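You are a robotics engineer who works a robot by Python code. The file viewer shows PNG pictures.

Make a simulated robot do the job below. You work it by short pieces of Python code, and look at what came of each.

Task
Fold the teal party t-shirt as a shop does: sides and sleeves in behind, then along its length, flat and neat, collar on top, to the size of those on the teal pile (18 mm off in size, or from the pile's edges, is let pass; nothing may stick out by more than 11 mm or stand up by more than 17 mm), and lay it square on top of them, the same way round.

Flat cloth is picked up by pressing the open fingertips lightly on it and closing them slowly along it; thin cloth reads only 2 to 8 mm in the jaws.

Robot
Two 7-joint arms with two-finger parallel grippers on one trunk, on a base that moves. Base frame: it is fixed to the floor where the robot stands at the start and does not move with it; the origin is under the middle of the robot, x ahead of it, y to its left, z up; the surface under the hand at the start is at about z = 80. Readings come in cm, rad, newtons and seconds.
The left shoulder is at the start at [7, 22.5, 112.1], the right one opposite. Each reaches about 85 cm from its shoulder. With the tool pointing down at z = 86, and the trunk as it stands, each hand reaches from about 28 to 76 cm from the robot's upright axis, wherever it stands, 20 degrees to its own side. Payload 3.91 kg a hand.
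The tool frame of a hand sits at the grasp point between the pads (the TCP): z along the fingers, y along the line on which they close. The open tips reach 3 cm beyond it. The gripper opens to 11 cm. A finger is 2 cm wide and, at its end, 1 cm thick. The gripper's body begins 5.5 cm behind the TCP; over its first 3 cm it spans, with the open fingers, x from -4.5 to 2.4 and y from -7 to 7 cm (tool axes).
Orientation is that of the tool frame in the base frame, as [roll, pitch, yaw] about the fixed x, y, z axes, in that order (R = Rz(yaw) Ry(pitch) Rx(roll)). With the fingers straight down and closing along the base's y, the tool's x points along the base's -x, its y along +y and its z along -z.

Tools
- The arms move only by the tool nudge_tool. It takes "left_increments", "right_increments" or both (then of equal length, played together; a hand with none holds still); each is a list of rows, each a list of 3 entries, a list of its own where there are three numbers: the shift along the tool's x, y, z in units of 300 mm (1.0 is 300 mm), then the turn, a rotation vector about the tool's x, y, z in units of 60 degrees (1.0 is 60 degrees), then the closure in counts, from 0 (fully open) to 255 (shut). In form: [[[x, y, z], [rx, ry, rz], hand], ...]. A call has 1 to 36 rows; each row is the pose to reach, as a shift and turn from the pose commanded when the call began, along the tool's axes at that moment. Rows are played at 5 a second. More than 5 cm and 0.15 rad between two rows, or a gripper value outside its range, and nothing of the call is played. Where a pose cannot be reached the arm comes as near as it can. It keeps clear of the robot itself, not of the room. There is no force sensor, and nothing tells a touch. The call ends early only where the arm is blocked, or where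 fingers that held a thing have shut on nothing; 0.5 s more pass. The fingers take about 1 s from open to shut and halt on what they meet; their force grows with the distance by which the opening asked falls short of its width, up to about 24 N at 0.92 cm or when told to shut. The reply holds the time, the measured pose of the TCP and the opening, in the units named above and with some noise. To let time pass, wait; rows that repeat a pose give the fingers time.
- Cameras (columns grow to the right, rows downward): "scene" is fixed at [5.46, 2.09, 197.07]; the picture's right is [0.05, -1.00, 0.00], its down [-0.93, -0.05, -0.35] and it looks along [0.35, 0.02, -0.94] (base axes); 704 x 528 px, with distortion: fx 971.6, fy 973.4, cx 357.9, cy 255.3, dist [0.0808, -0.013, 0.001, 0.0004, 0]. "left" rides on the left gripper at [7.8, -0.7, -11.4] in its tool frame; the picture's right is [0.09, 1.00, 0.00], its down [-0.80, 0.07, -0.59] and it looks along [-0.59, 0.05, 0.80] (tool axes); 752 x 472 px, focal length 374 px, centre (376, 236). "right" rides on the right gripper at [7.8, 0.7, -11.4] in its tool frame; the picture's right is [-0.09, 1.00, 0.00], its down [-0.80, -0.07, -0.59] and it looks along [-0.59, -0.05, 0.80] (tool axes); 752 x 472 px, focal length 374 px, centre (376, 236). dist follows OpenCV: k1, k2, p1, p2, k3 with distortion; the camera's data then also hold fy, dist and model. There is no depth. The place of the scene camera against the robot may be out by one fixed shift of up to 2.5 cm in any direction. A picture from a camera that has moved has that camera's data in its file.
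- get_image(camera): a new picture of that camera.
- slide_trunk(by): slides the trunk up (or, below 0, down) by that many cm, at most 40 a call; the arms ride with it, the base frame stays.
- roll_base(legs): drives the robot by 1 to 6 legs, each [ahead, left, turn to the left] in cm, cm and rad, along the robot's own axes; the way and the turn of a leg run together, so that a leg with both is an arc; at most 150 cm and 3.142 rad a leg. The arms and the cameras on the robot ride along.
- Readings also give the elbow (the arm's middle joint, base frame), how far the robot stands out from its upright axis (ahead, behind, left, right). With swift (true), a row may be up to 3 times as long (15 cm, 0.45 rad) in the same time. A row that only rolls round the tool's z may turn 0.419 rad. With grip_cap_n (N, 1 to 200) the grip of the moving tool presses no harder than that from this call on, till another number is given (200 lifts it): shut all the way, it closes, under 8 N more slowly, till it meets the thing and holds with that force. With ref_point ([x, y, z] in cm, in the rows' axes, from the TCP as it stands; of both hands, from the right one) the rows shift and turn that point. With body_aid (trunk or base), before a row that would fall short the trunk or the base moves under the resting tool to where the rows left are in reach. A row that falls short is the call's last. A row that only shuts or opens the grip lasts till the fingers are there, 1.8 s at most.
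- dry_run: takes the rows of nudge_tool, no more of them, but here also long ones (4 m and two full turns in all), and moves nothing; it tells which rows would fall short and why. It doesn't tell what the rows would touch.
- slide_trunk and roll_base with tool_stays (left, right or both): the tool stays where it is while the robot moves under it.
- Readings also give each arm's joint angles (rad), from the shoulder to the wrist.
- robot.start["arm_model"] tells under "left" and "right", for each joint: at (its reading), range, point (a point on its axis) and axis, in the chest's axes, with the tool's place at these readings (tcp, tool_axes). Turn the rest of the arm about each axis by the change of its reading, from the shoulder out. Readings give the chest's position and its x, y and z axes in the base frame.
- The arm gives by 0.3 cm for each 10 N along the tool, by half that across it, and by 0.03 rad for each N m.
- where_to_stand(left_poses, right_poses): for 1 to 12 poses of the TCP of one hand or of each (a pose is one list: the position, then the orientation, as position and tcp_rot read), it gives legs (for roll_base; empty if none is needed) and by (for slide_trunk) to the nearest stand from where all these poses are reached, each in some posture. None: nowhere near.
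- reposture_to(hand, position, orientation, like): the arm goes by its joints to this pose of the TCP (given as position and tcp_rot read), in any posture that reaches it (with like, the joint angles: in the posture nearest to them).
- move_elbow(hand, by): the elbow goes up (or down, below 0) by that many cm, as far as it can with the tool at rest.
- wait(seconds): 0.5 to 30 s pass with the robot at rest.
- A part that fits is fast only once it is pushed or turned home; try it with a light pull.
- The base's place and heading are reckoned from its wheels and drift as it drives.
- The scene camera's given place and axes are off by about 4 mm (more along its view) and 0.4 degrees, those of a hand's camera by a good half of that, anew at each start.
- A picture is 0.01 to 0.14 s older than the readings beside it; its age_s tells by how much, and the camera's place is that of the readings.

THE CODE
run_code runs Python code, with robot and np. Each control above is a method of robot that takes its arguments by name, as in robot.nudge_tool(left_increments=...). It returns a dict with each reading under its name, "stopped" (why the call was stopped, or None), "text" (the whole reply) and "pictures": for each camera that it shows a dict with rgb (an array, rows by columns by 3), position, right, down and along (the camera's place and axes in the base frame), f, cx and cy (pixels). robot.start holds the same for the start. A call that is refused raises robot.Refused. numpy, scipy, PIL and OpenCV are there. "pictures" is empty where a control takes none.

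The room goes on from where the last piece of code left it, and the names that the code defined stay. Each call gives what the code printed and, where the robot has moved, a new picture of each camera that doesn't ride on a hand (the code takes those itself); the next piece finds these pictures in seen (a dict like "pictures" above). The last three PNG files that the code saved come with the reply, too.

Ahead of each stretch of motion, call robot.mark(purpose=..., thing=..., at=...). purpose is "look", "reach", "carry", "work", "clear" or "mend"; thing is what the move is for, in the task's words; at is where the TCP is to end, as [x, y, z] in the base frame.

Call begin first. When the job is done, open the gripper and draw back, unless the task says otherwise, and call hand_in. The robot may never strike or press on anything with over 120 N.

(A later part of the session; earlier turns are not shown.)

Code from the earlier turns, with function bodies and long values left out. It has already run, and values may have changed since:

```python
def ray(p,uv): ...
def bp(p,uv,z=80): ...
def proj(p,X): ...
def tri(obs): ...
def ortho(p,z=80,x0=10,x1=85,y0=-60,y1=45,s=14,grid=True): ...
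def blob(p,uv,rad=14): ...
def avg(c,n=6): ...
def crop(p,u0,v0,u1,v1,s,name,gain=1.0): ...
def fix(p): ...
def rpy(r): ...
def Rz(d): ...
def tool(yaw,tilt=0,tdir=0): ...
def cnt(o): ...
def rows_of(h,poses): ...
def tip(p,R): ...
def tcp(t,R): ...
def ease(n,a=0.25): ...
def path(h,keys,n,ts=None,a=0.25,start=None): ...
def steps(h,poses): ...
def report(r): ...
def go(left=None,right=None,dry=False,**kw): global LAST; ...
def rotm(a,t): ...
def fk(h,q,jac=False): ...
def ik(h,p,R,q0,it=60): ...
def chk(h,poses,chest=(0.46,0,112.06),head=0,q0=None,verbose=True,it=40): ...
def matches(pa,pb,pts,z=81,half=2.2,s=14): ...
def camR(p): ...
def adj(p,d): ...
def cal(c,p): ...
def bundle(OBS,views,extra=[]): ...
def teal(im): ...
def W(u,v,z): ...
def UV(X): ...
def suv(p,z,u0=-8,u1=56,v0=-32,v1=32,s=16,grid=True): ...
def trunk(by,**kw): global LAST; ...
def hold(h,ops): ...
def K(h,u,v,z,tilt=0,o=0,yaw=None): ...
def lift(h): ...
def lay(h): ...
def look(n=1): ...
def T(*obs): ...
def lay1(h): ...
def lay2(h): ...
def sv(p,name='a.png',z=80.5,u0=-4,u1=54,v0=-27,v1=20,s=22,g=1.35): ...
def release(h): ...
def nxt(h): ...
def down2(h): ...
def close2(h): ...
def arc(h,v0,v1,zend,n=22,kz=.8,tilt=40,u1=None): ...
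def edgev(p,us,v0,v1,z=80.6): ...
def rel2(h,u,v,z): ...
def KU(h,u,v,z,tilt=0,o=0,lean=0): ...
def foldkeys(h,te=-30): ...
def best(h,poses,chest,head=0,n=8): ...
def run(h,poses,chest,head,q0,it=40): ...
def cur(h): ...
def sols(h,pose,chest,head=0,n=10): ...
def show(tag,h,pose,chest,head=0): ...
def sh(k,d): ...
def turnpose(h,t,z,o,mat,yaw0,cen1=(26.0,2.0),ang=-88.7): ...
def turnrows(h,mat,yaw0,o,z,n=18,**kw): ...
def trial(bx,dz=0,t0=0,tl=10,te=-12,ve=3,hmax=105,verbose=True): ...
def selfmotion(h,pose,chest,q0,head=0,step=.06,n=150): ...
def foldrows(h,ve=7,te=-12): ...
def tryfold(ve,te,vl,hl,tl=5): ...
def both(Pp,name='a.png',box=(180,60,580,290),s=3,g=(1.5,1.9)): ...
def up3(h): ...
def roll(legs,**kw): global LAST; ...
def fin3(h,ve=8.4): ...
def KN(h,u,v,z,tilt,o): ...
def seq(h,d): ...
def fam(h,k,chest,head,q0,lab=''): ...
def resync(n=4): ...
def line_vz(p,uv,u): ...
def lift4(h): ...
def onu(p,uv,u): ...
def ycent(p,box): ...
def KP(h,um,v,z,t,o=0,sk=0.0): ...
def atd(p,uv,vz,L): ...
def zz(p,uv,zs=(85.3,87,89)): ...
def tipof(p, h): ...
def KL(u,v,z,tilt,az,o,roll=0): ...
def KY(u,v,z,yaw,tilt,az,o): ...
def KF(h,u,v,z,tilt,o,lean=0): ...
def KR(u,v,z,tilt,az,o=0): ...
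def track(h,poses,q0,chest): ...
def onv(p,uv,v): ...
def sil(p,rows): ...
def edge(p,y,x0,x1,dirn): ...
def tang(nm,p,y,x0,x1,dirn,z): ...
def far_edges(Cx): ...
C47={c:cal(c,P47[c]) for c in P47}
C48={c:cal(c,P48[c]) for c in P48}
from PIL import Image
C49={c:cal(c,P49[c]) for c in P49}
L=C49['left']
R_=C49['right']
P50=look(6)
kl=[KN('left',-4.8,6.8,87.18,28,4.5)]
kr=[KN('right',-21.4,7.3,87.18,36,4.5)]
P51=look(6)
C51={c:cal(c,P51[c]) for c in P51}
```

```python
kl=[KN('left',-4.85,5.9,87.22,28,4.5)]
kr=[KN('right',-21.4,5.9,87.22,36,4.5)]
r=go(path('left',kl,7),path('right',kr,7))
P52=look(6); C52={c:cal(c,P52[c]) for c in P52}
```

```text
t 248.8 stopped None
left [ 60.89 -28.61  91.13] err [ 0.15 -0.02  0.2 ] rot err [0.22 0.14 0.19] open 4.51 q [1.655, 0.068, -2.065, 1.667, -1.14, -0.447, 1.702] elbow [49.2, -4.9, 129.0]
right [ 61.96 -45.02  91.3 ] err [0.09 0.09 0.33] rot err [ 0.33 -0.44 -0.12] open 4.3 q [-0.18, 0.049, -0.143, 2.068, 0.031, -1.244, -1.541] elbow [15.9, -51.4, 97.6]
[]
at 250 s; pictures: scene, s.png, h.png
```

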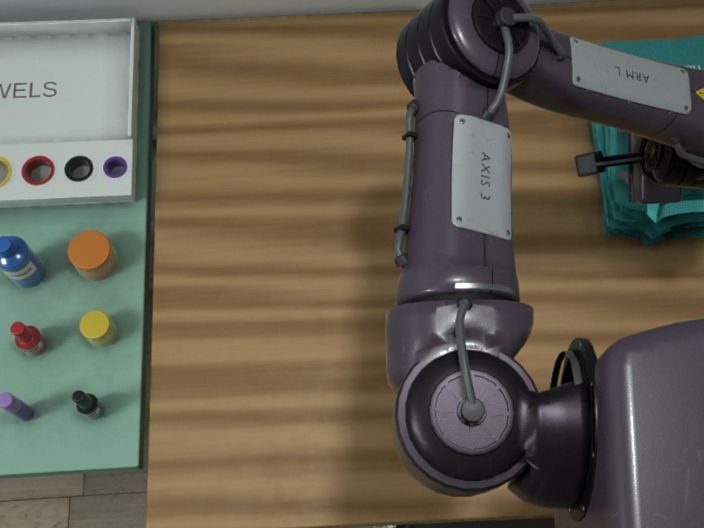

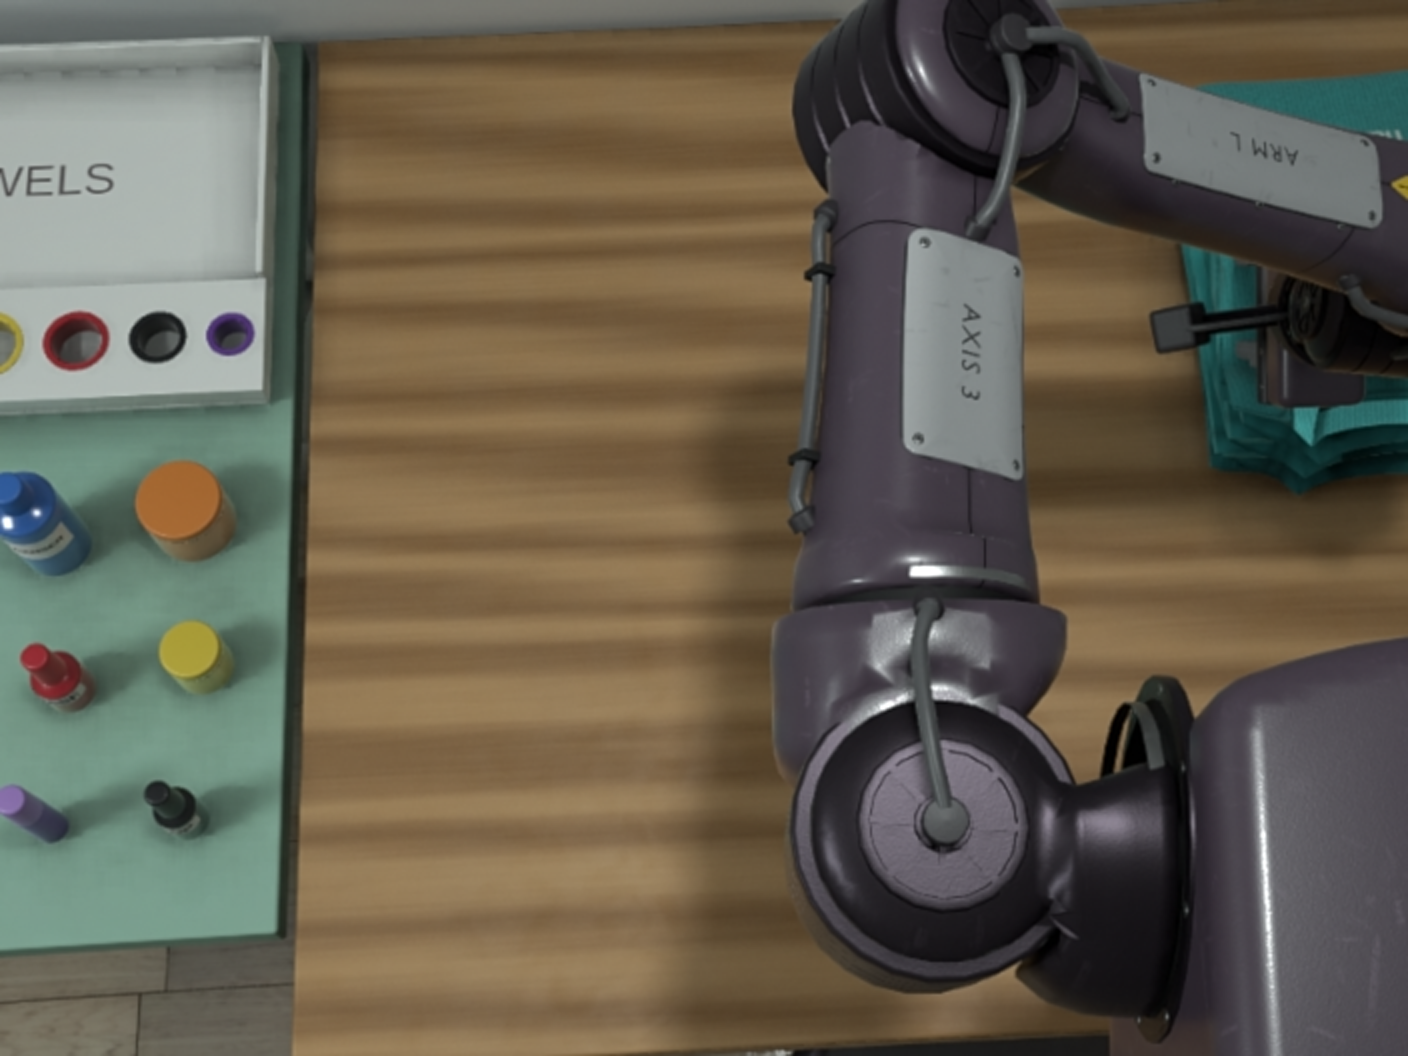

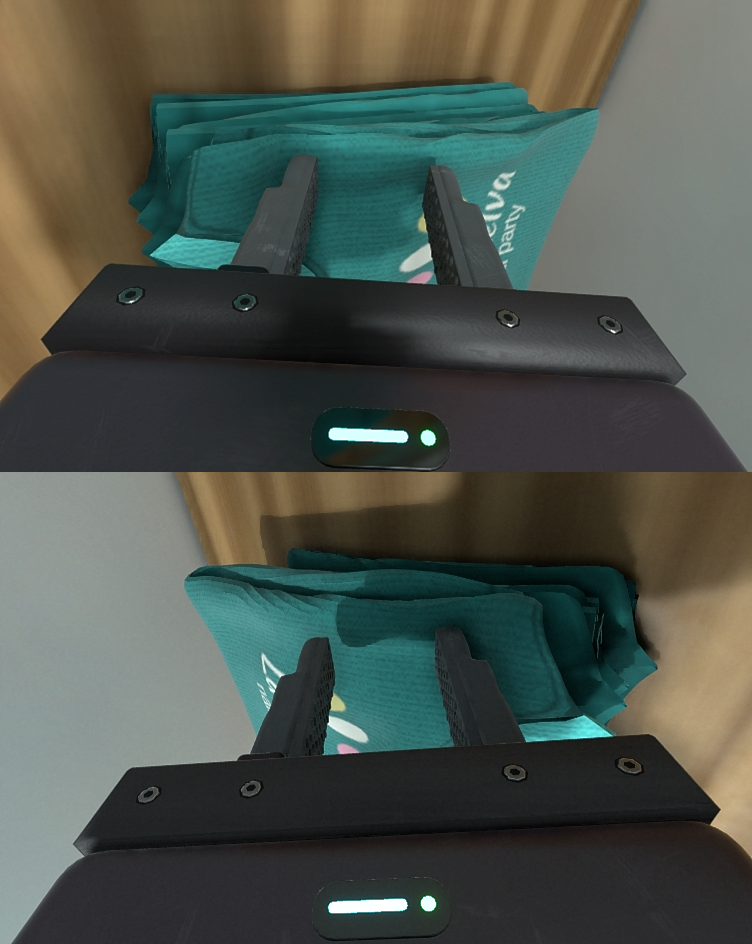

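```python
def pair(Pa,Pb,c,box,s,name,g=1.6):
    crop(Pa[c],*box,s,'/tmp/t1.png',g); crop(Pb[c],*box,s,'/tmp/t2.png',g)
    a=np.array(Image.open('/tmp/t1.png').convert('RGB')); b=np.array(Image.open('/tmp/t2.png').convert('RGB'))
    Image.fromarray(np.vstack([a,b])).save(name)
pair(P51,P52,'left',(100,70,620,200),3,'/tmp/a.png')
pair(P51,P52,'right',(170,60,690,200),3,'/tmp/b.png',1.8)
pair(P51,P52,'scene',(570,20,704,70),8,'/tmp/c.png',1.3)
import os
for f in ['/tmp/a.png','/tmp/b.png','/tmp/c.png']:
    Image.open(f).save(f)
```

```text
at 250 s; pictures: a.png, b.png, c.png
```

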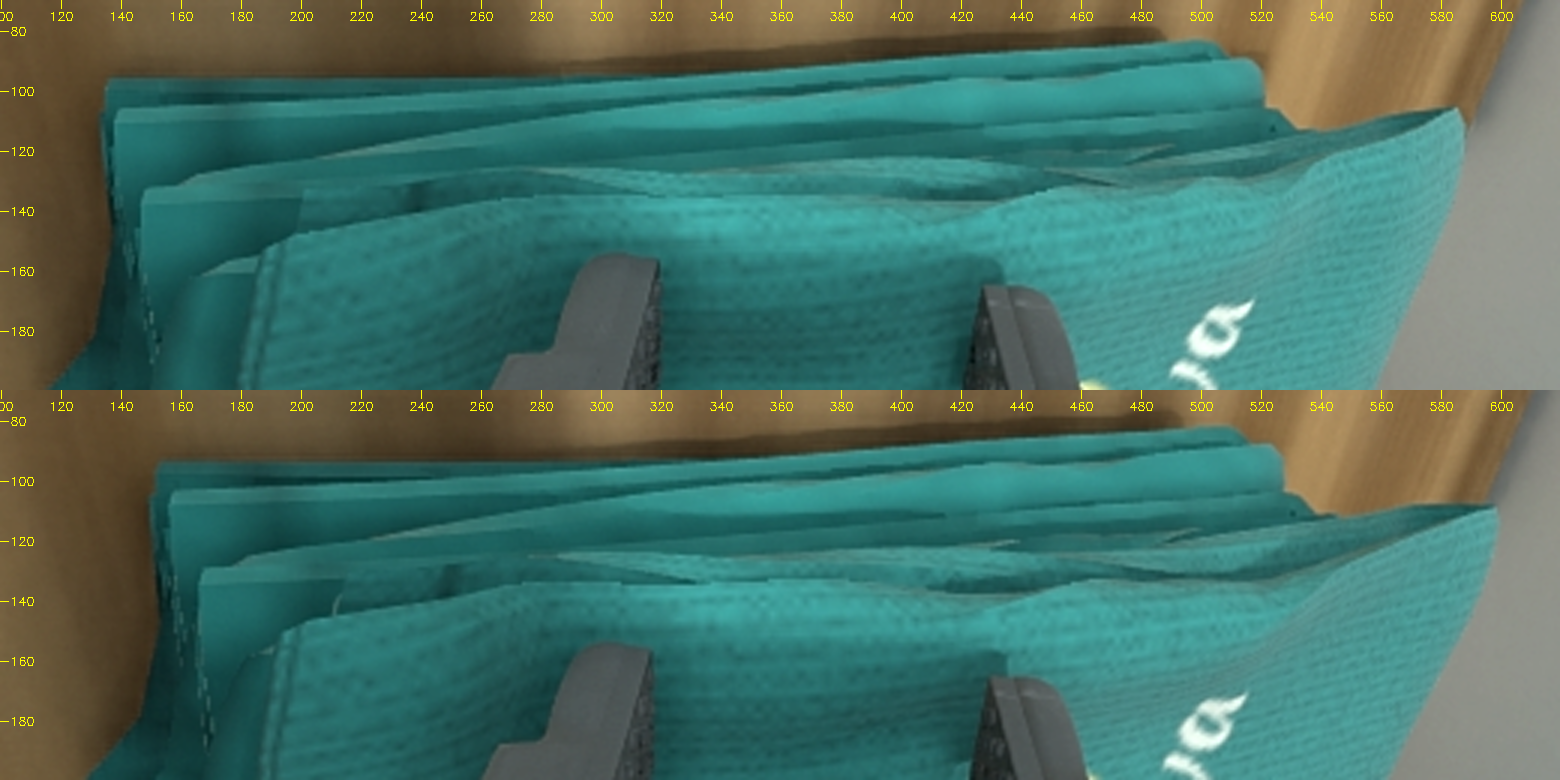

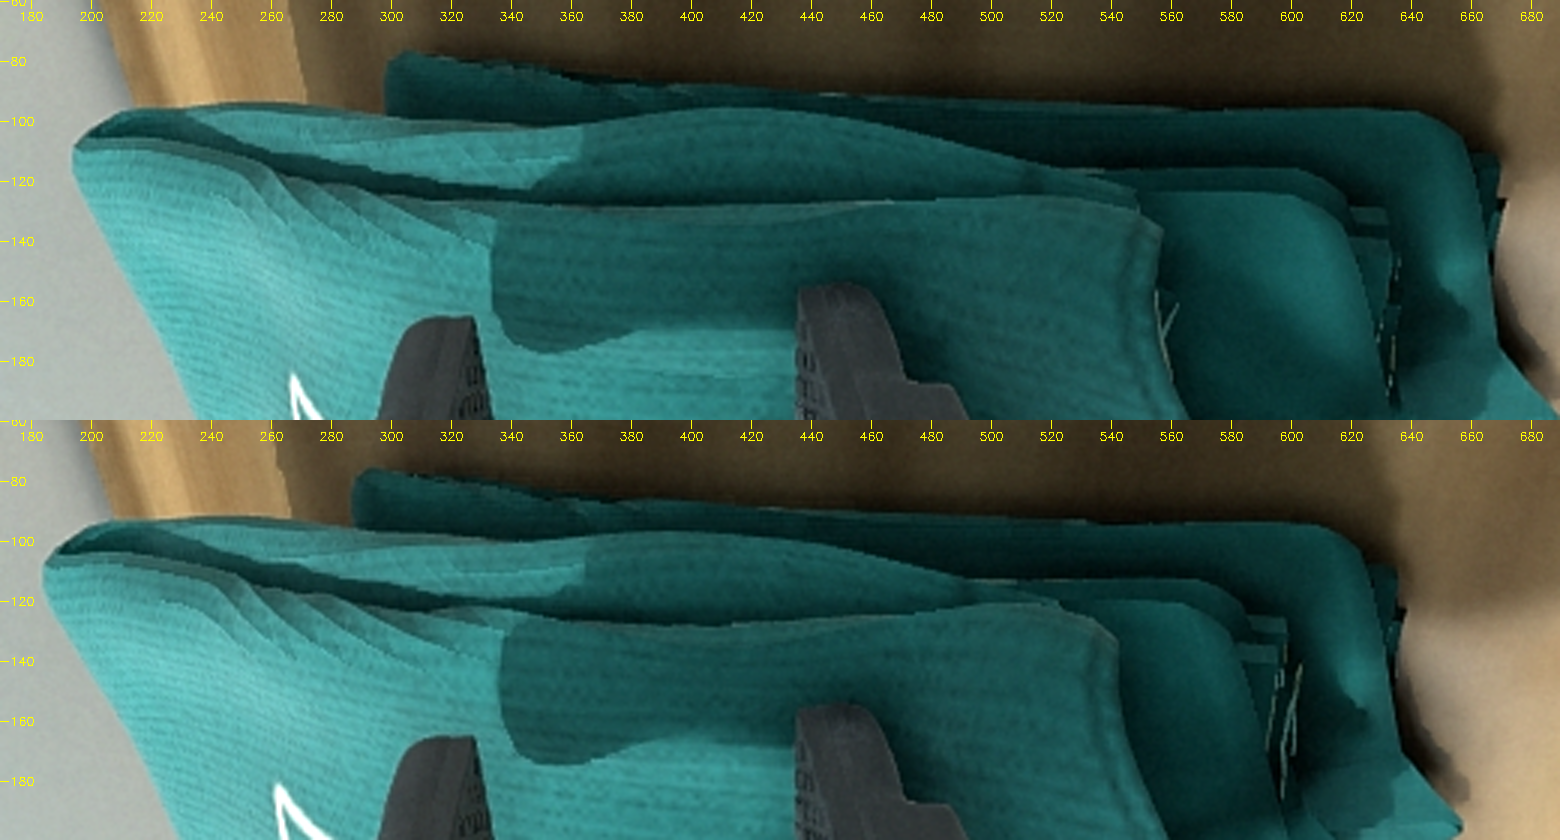

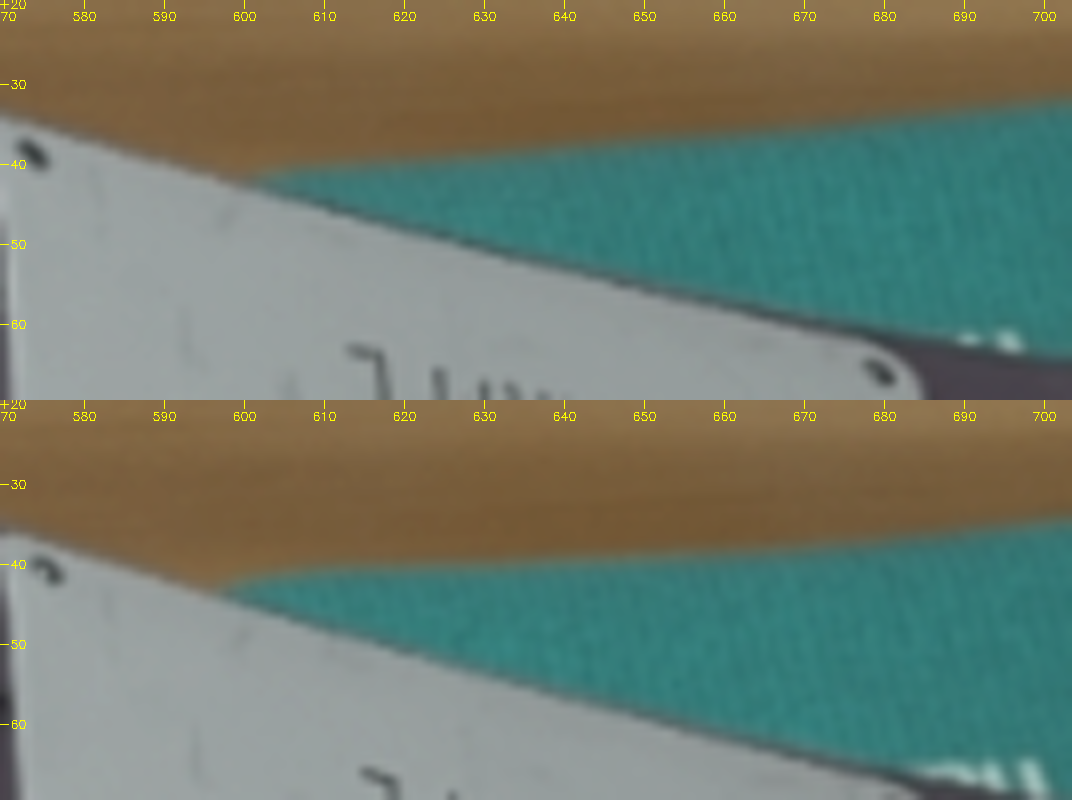

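```python
print('L hem corner',zz(C51['left'],(201,132),(86.4,)),zz(C52['left'],(215,128),(86.4,)))
print('L hem seam',zz(C51['left'],(240,131),(86.4,)),zz(C52['left'],(251,128),(86.4,)))
print('L pile corner',zz(C51['left'],(147,132),(85.4,)),zz(C52['left'],(167,129),(85.4,)))
print('L shoulder',zz(C51['left'],(186,154),(87.0,)),zz(C52['left'],(194,151),(87.0,)))
print('L print a',zz(C51['left'],(517,170),(88.0,)),zz(C52['left'],(515,171),(88.0,)))
print('R hem seam',zz(C51['right'],(519,119),(86.4,)),zz(C52['right'],(491,114),(86.4,)))
print('R pile corner',zz(C51['right'],(632,139),(85,)),zz(C52['right'],(595,135),(85,)))
print('R shoulder',zz(C51['right'],(557,136),(87.5,)),zz(C52['right'],(542,133),(87.5,)))
print('R print',zz(C51['right'],(267,184),(88.0,)),zz(C52['right'],(262,181),(88.0,)))
print('R far',zz(C51['right'],(194,109),(88.0,)),zz(C52['right'],(184,110),(88.0,)))
for Cx in (C47,C48,C49,C51,C52):
    try:
        print(far_edges(Cx))
    except Exception as e: print('e',e)
```

```text
L hem corner [array([-2.7,  2.5, 86.4])] [array([-2.7,  2.3, 86.4])]
L hem seam [array([-2.8,  3.9, 86.4])] [array([-2.8,  3.6, 86.4])]
L pile corner [array([-2.9,  0.8, 85.4])] [array([-2.9,  0.7, 85.4])]
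L shoulder [array([-3.2,  1.8, 87. ])] [array([-3.2,  1.4, 87. ])]
L print a [array([-5.9, 18.2, 88. ])] [array([-6. , 17.5, 88. ])]
R hem seam [array([-23.6,   4.5,  86.4])] [array([-23.7,   4.3,  86.4])]
R pile corner [array([-22.9,   0.9,  85. ])] [array([-22.9,   0.8,  85. ])]
R shoulder [array([-23.6,   2.8,  87.5])] [array([-23.7,   2.1,  87.5])]
R print [array([-18. ,  19.3,  88. ])] [array([-18.1,  18.5,  88. ])]
R far [array([-22.1,  24.9,  88. ])] [array([-21.9,  25.1,  88. ])]
L corner 401.5 155 u -3.9 v 24.16 at z 87.6 incl 31
R 368.6 148 u -22.0 v 24.67 at z 87.6 incl 29
R 376.9 268 u -14.8 v 25.00 at z 87.6 incl 30
None
L corner 401.5 155 u -3.9 v 24.16 at z 87.6 incl 31
R 368.7 148 u -22.0 v 24.67 at z 87.6 incl 29
R 376.9 268 u -14.8 v 25.00 at z 87.6 incl 30
None
L corner 557.6 113 u -3.9 v 23.50 at z 87.6 incl 55
R 221.0 101 u -21.9 v 25.48 at z 87.6 incl 60
R 256.9 190 u -14.9 v 24.65 at z 87.6 incl 59
None
L corner 586.2 124 u -3.9 v 23.54 at z 87.6 incl 59
R 194.4 110 u -21.8 v 25.66 at z 87.6 incl 63
R 236.2 201 u -15.0 v 24.64 at z 87.6 incl 63
None
L corner 597.2 122 u -3.9 v 24.03 at z 87.6 incl 60
R 184.7 108 u -21.8 v 25.74 at z 87.6 incl 65
R 228.5 197 u -15.0 v 24.44 at z 87.6 incl 64
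None
at 250 s; pictures: none, as the robot has not moved
```

```python
kl=[KN('left',-4.85,6.0,90.0,27,4.5),K('left',-4.7,15,93.5,12,4.5),K('left',-4.6,23.5,93.5,0,4.5)]
kr=[KN('right',-21.4,6.0,90.0,36,4.5),K('right',-21.3,16,93.8,24,4.5),K('right',-21.3,24.8,93.5,10,4.5)]
pl=path('left',kl,13); pr=path('right',kr,13)
for a,b in zip(pl,pr):
    ta=a[0]+a[1].apply([0,0,3]); tb=b[0]+b[1].apply([0,0,3])
    print(np.round(UV(ta),2),round(ta[2],2),np.round(UV(tb),2),round(tb[2],2))
r=go(pl,pr,dry=True)
```

```text
[[-4.85  7.88]] 88.83 [[-21.4    7.72]] 89.12
[[-4.85  7.92]] 90.06 [[-21.4    7.76]] 90.4
[[-4.85  8.06]] 91.26 [[-21.4    7.89]] 91.61
[[-4.83  8.99]] 92.14 [[-21.38   9.04]] 92.5
[[-4.79 10.75]] 92.84 [[-21.35  11.12]] 93.2
[[-4.74 12.86]] 93.32 [[-21.32  13.58]] 93.66
[[-4.7  14.85]] 93.5 [[-21.3   15.84]] 93.8
[[-4.67 16.62]] 93.5 [[-21.29  17.75]] 93.74
[[-4.65 18.45]] 93.5 [[-21.29  19.67]] 93.68
[[-4.63 20.34]] 93.5 [[-21.29  21.61]] 93.62
[[-4.61 21.98]] 93.5 [[-21.29  23.27]] 93.56
[[-4.6  23.04]] 93.5 [[-21.3   24.34]] 93.52
[[-4.6 23.5]] 93.5 [[-21.3  24.8]] 93.5
left max step [2.34 0.06]
right max step [2.64 0.05]
left hand would fall short: row 12, 13 (row 12: joint 3 at its end (1 is at the shoulder); short by 0.6 cm and 0.017 rad; another posture of the arm reaches the last pose; with body_aid the robot looks for a place from which the rows are in reach)
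at 250 s; pictures: scene
```

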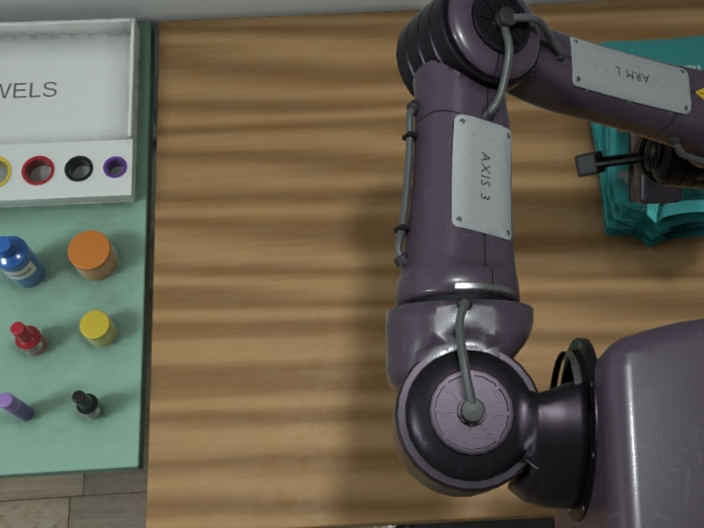

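```python
kl=[KN('left',-4.85,6.0,90.0,27,4.5),K('left',-4.7,15.5,93.5,16,4.5),K('left',-4.6,24.6,93.5,9,4.5)]
kr=[KN('right',-21.4,6.0,90.0,36,4.5),K('right',-21.3,16,93.8,24,4.5),K('right',-21.3,25.0,93.5,11,4.5)]
pl=path('left',kl,12); pr=path('right',kr,12)
r=go(pl,pr,dry=True)
```

```text
left max step [2.65 0.05]
right max step [2.82 0.05]
every row is in reach
at 250 s; pictures: scene
```

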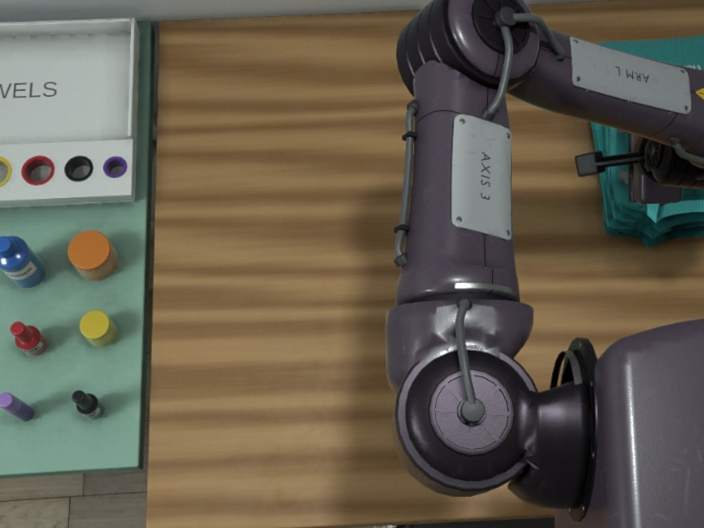

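```python
robot.mark(purpose="look",thing="teal party t-shirt (fold's overhang and height on the pile)",at=[float(x) for x in kl[-1][0]])
r=go(pl[:3],pr[:3])
P53=look(6); C53={c:cal(c,P53[c]) for c in P53}
Image.open('/tmp/h.png').save('/tmp/a.png') if os.path.exists('/tmp/h.png') else None
r=go(pl[3:],pr[3:])
P54=look(6); C54={c:cal(c,P54[c]) for c in P54}
Image.fromarray(np.vstack([np.clip(P53[c]['rgb'],0,255).astype(np.uint8) for c in ('left','right')])).save('/tmp/a.png')
Image.fromarray(np.vstack([np.clip(P54[c]['rgb'],0,255).astype(np.uint8) for c in ('left','right')])).save('/tmp/b.png')
```

```text
t 251.0 stopped None
left [ 61.16 -28.55  94.24] err [-0.03 -0.    0.02] rot err [ 0.38  0.19 -0.03] open 4.61 q [1.707, 0.103, -2.0, 1.689, -1.196, -0.36, 1.681] elbow [49.0, -3.9, 130.6]
right [ 62.29 -45.02  94.54] err [0.   0.05 0.2 ] rot err [ 0.41 -0.02 -0.12] open 4.39 q [-0.112, 0.037, -0.138, 2.112, 0.019, -1.389, -1.536] elbow [17.9, -51.0, 97.4]
[]
t 253.3 stopped None
left [ 78.57 -26.83  96.45] err [ 0.29 -0.24 -0.01] rot err [ 0.57  0.08 -0.21] open 4.61 q [1.593, -0.278, -2.196, 0.408, -1.199, 0.452, 0.904] elbow [47.6, -14.9, 126.8]
right [ 80.22 -43.12  96.66] err [-0.02  0.05  0.22] rot err [ 0.31 -0.18 -0.12] open 4.39 q [0.754, -0.08, -0.079, 1.114, -0.019, -1.67, -1.536] elbow [41.2, -47.6, 106.9]
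[]
at 253 s; pictures: scene, h.png, a.png, b.png
```

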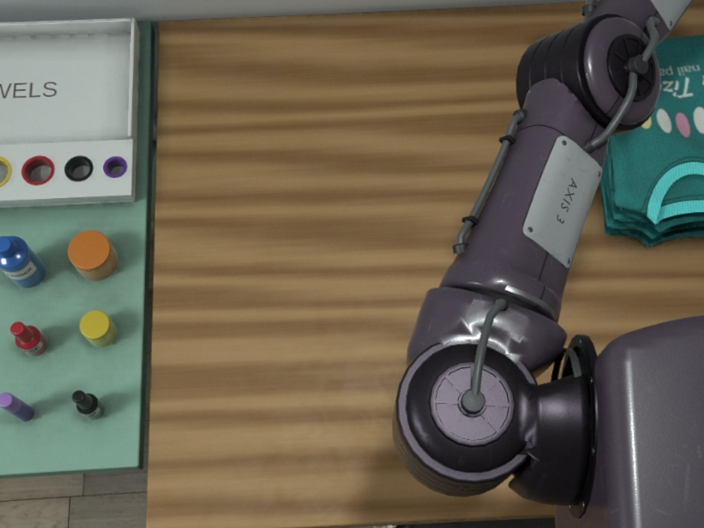

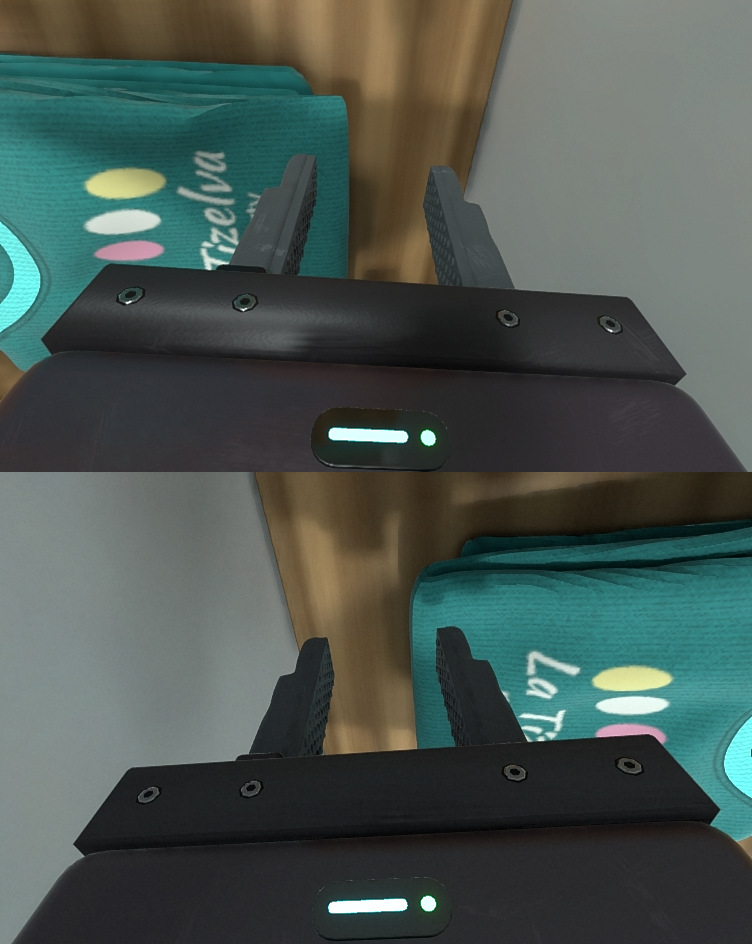

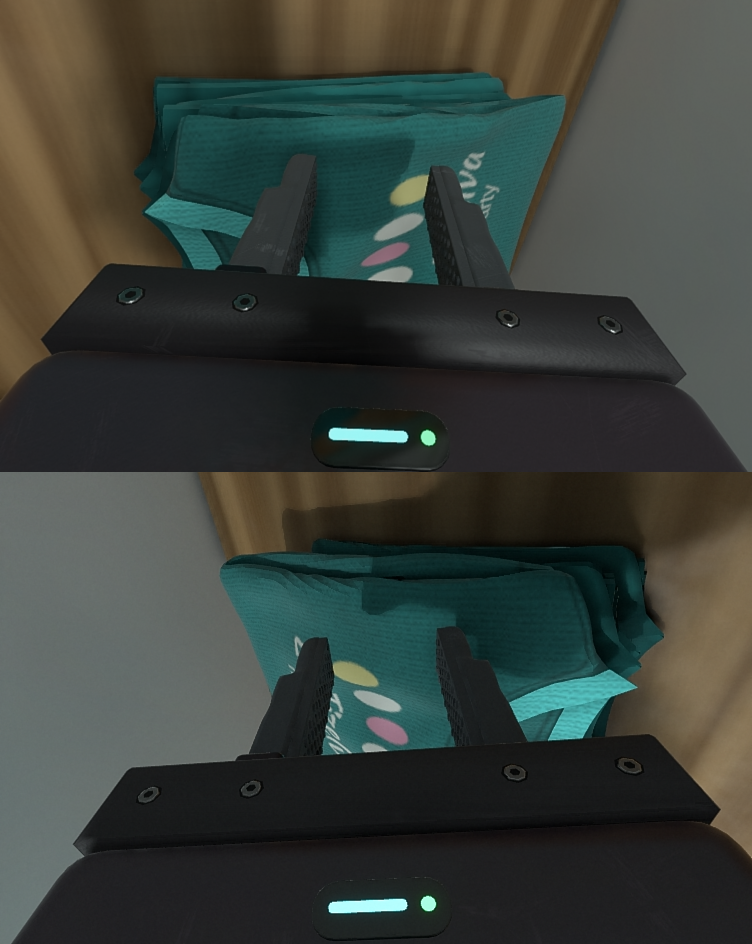

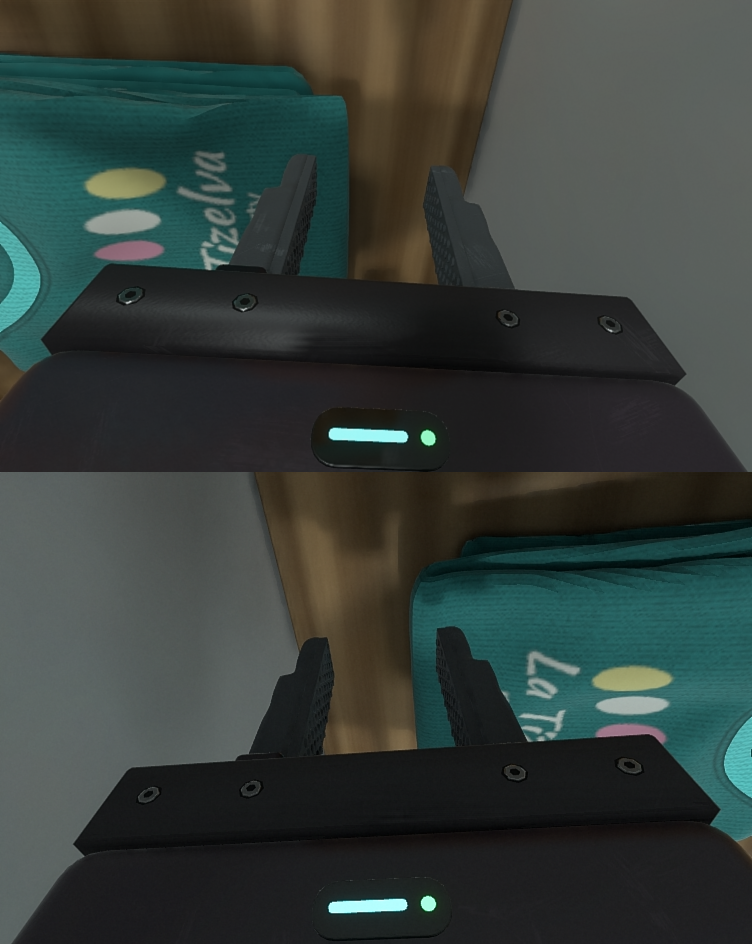

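```python
crop(P54['left'],150,40,380,290,4,'/tmp/a.png',1.6)
crop(P54['right'],390,40,640,290,4,'/tmp/b.png',1.8)
def edge_px(p,row,c0,c1):
    im=p['rgb'].astype(float); r=im[row-1:row+2].mean(0)
    t=(r[:,1]+r[:,2])/2-r[:,0]
    t=t/(r.mean(1)+5)
    step=1 if c1>c0 else -1
    thr=0.25
    for c in range(c0,c1,step):
        if t[c]>thr and t[c+step]>thr:
            f=(thr-t[c-step])/(t[c]-t[c-step])
            return c-step+step*f
    return None
def rep(Cx,Px,cam,rows,c0,c1,z=87.2):
    for row in rows:
        e=edge_px(Px[cam],row,c0,c1)
        if e is None: continue
        a=zz(Cx[cam],(e,row),(z,z+1))
        pos=Cx[cam]
        q0=UV(np.array(onplane(pos,(e,row),z))) if 'onplane' in globals() else None
        print(cam,row,round(e,1),a)
rep(C54,P54,'left',[70,74,80,88,94,100,110,130,160,190,220,250,268],400,250)
rep(C54,P54,'right',[70,76,82,88,95,105,115,130,160,190,220,250,268],360,520)
```

```text
left 70 295.1 [array([-1.9, 21.6, 87.2]), array([-1.6, 21.7, 88.2])]
left 74 300.0 [array([-2. , 21.9, 87.2]), array([-1.8, 21.9, 88.2])]
left 80 304.8 [array([-2.3, 22.1, 87.2]), array([-2.1, 22.1, 88.2])]
left 88 310.1 [array([-2.7, 22.4, 87.2]), array([-2.4, 22.4, 88.2])]
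left 94 313.2 [array([-3. , 22.5, 87.2]), array([-2.7, 22.5, 88.2])]
left 100 343.5 [array([-3.2, 24.1, 87.2]), array([-3. , 24. , 88.2])]
left 110 346.0 [array([-3.8, 24.3, 87.2]), array([-3.5, 24.2, 88.2])]
left 130 347.3 [array([-4.9, 24.4, 87.2]), array([-4.5, 24.3, 88.2])]
left 160 348.0 [array([-6.7, 24.5, 87.2]), array([-6.3, 24.4, 88.2])]
left 190 348.2 [array([-8.7, 24.6, 87.2]), array([-8.2, 24.5, 88.2])]
left 220 347.9 [array([-11. ,  24.7,  87.2]), array([-10.3,  24.5,  88.2])]
left 250 347.2 [array([-13.5,  24.7,  87.2]), array([-12.7,  24.6,  88.2])]
left 268 346.6 [array([-15.2,  24.7,  87.2]), array([-14.3,  24.6,  88.2])]
right 70 465.7 [array([-23.8,  21.8,  87.2]), array([-24.1,  21.8,  88.2])]
right 76 461.9 [array([-23.5,  21.9,  87.2]), array([-23.8,  21.9,  88.2])]
right 82 460.1 [array([-23.3,  22. ,  87.2]), array([-23.5,  22. ,  88.2])]
right 88 446.1 [array([-23. ,  22.7,  87.2]), array([-23.3,  22.7,  88.2])]
right 95 425.4 [array([-22.7,  23.8,  87.2]), array([-23. ,  23.7,  88.2])]
right 105 417.1 [array([-22.1,  24.3,  87.2]), array([-22.5,  24.2,  88.2])]
right 115 412.9 [array([-21.6,  24.5,  87.2]), array([-22. ,  24.4,  88.2])]
right 130 410.2 [array([-20.7,  24.7,  87.2]), array([-21.1,  24.6,  88.2])]
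right 160 409.6 [array([-18.9,  24.8,  87.2]), array([-19.4,  24.7,  88.2])]
right 190 411.2 [array([-16.8,  24.8,  87.2]), array([-17.4,  24.7,  88.2])]
right 220 413.3 [array([-14.5,  24.7,  87.2]), array([-15.2,  24.6,  88.2])]
right 250 415.5 [array([-11.9,  24.7,  87.2]), array([-12.7,  24.5,  88.2])]
right 268 417.0 [array([-10.2,  24.6,  87.2]), array([-11.1,  24.5,  88.2])]
at 253 s; pictures: a.png, b.png
```

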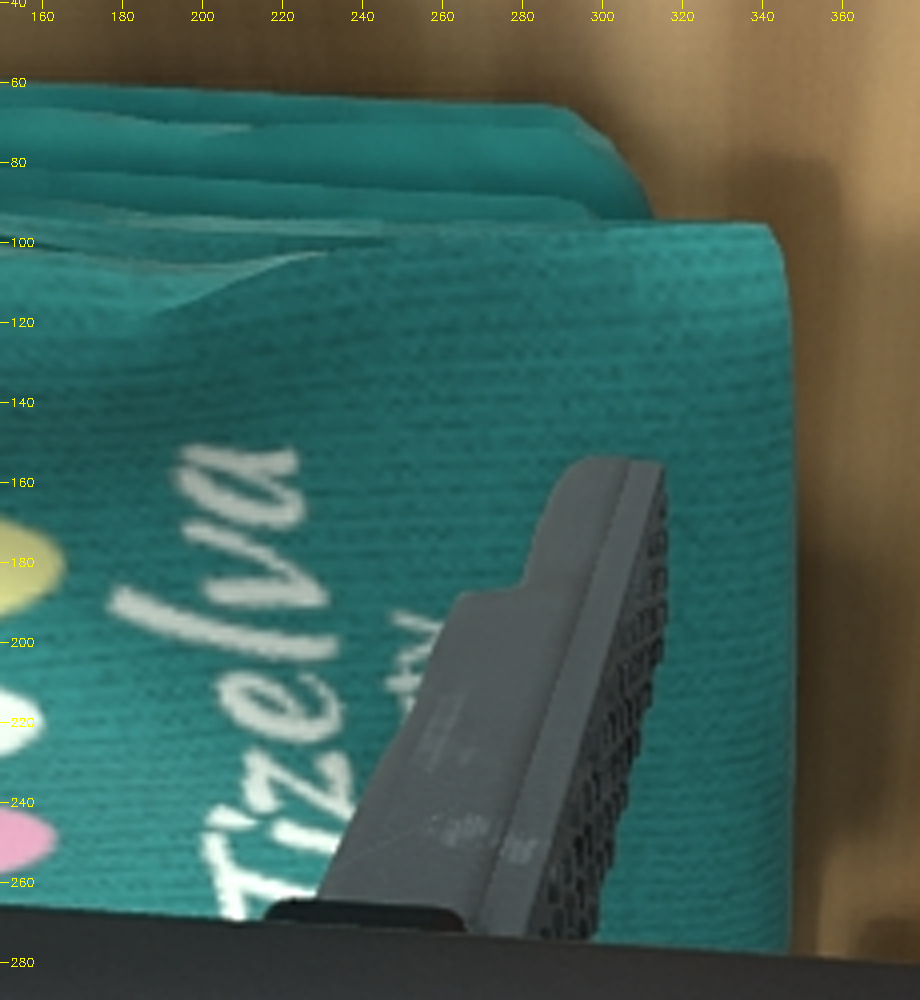

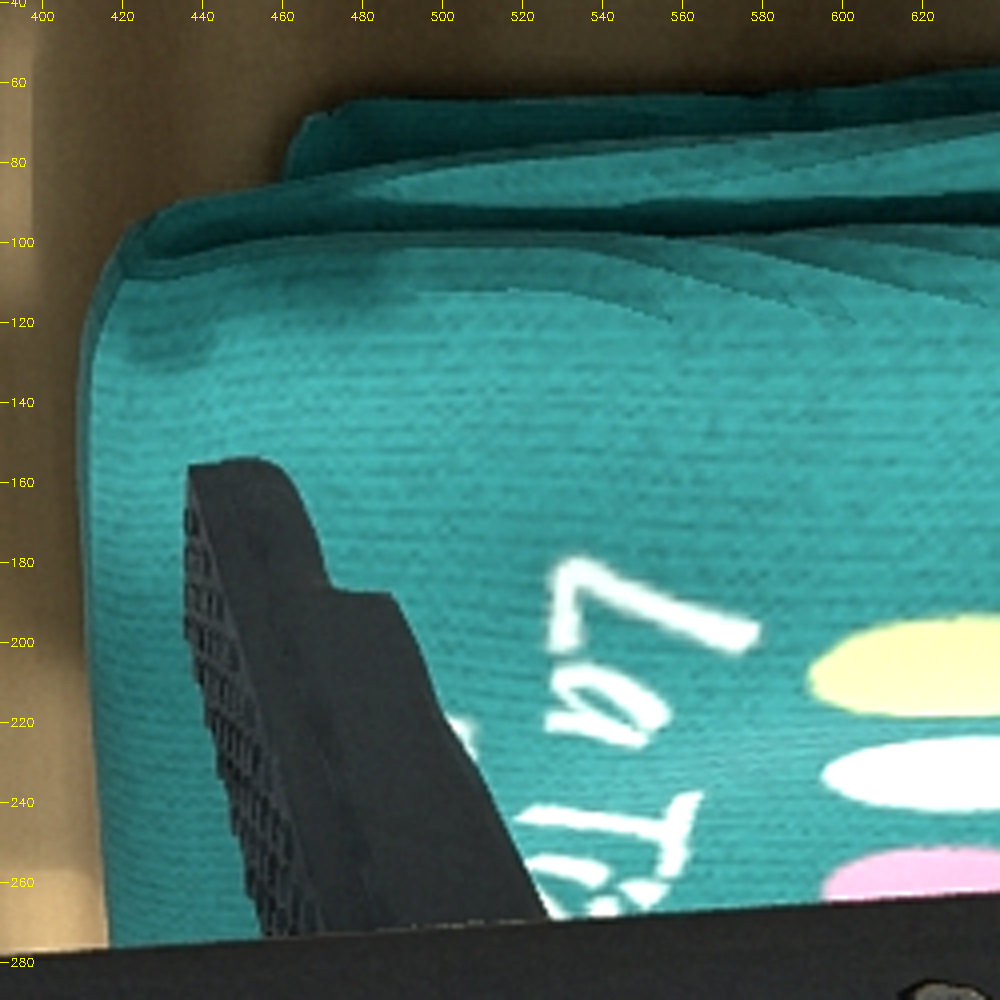

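```python
kl=[KN('left',-4.7,18.6,90.3,23,4.5),KN('left',-4.7,18.0,87.40,25,4.5)]
kr=[KN('right',-21.2,19.2,90.3,23,4.5),KN('right',-21.2,18.6,87.20,25,4.5)]
pl=path('left',kl,8); pr=path('right',kr,8)
r=go(pl,pr,dry=True)
robot.mark(purpose="mend",thing="teal party t-shirt (stroke the top half forward to bare the hem)",at=[float(x) for x in KN('left',-4.7,20.6,87.4,25,4.5)[0]])
r=go(pl,pr)
P55=look(6); C55={c:cal(c,P55[c]) for c in P55}
```

```text
left max step [1.57 0.05]
right max step [1.46 0.05]
every row is in reach
t 255.4 stopped None
left [ 72.89 -27.25  91.19] err [-0.07 -0.03  0.12] rot err [0.29 0.01 0.08] open 4.56 q [1.587, 0.058, -2.019, 1.203, -1.03, -0.251, 1.271] elbow [49.2, -5.2, 127.0]
right [ 75.15 -43.51  91.15] err [-0.05  0.07  0.28] rot err [ 0.29 -0.04 -0.  ] open 4.34 q [0.37, -0.031, -0.117, 1.494, -0.035, -1.422, -1.508] elbow [32.0, -49.0, 100.1]
[]
at 255 s; pictures: scene, s.png, h.png
```

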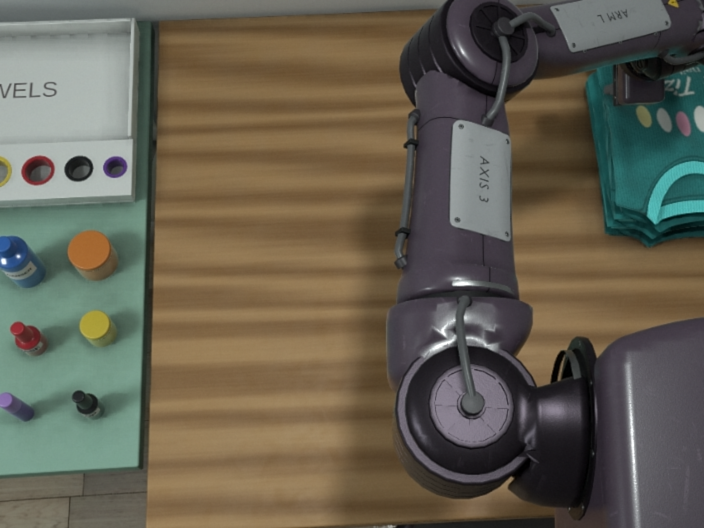

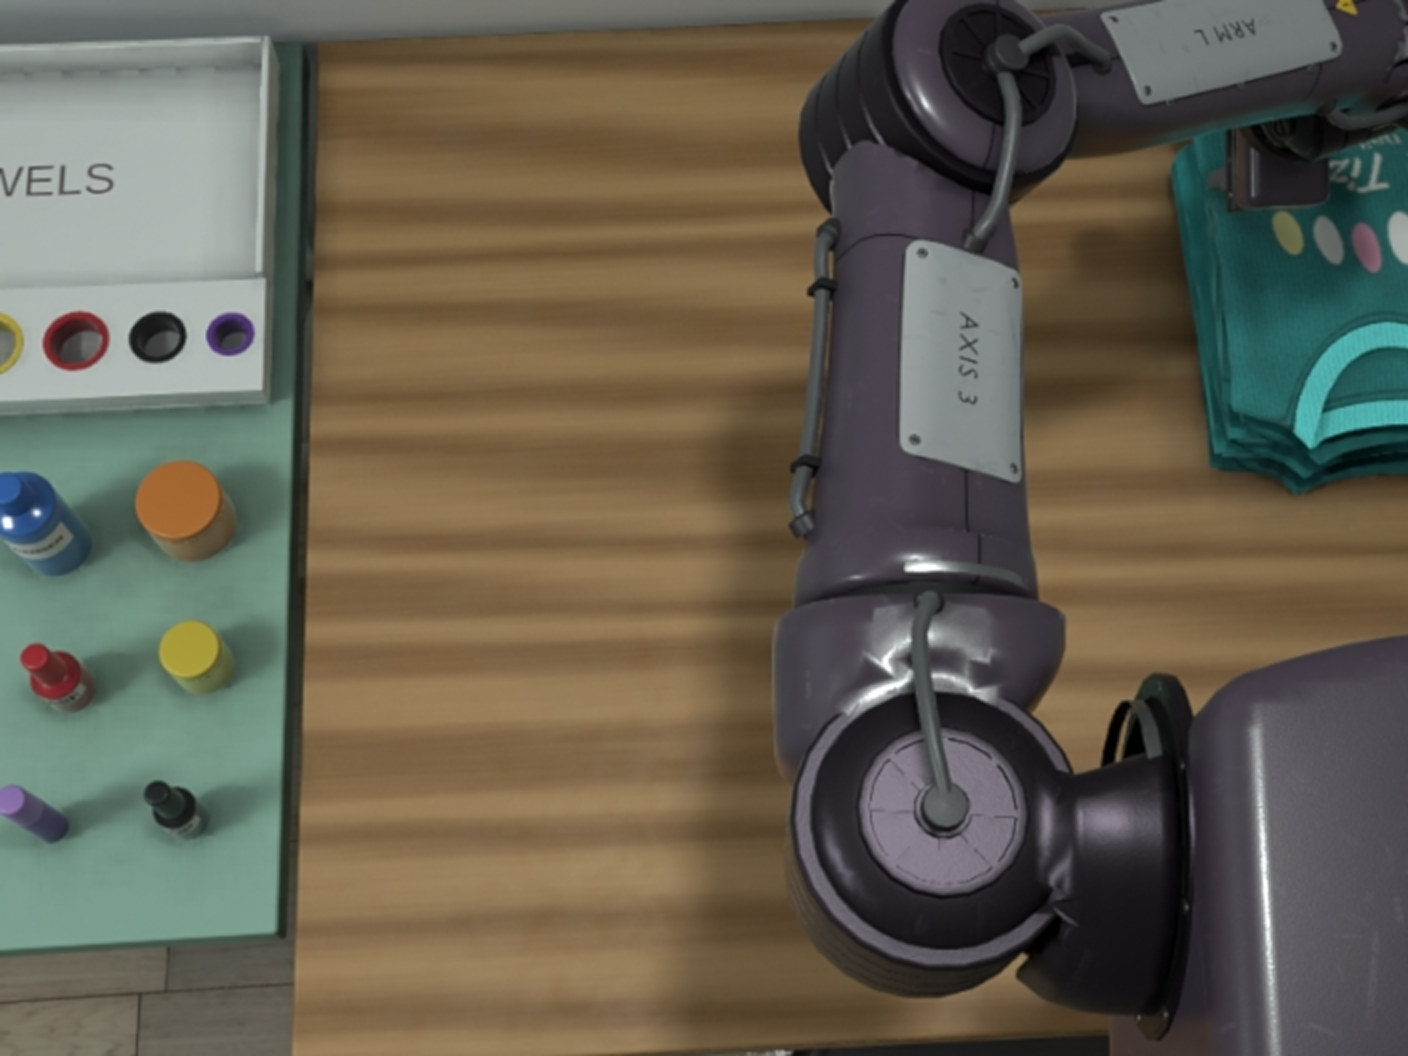

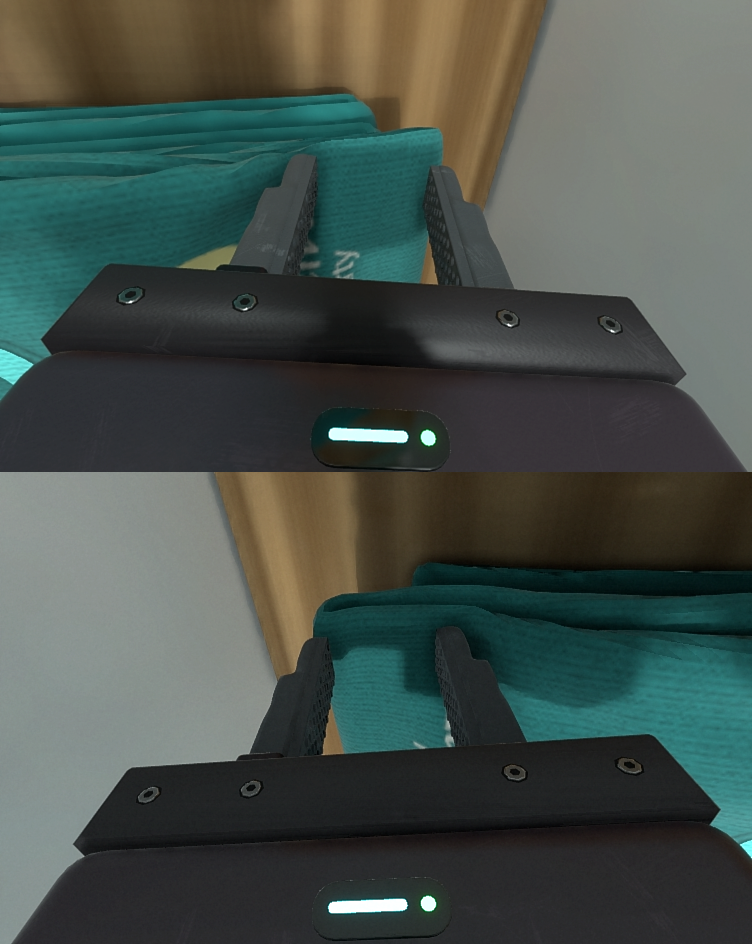

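```python
kl=[KN('left',-4.7,20.6,87.42,25,4.5)]
kr=[KN('right',-21.2,21.3,87.22,25,4.5)]
r=go(path('left',kl,9),path('right',kr,9))
P56=look(6); C56={c:cal(c,P56[c]) for c in P56}
crop(P55['scene'],580,90,704,260,6,'/tmp/t1.png',1.6); crop(P56['scene'],580,90,704,260,6,'/tmp/t2.png',1.6)
Image.fromarray(np.hstack([np.array(Image.open(f).convert('RGB')) for f in ('/tmp/t1.png','/tmp/t2.png')])).save('/tmp/a.png')
Image.open('/tmp/h.png').save('/tmp/b.png') if os.path.exists('/tmp/h.png') else Image.fromarray(np.vstack([np.clip(P56[c]['rgb'],0,255).astype(np.uint8) for c in ('left','right')])).save('/tmp/b.png')
```

```text
t 257.4 stopped None
left [ 75.38 -27.04  91.11] err [-0.16 -0.08  0.02] rot err [ 0.25  0.36 -0.03] open 4.61 q [1.569, 0.021, -2.025, 1.07, -1.009, -0.194, 1.189] elbow [49.2, -6.3, 126.4]
right [ 77.81 -43.2   91.09] err [-0.07  0.11  0.2 ] rot err [ 0.26  0.24 -0.  ] open 4.39 q [0.463, -0.04, -0.113, 1.361, -0.038, -1.389, -1.504] elbow [34.4, -48.7, 101.4]
[]
at 257 s; pictures: scene, t2.png, a.png, b.png
```

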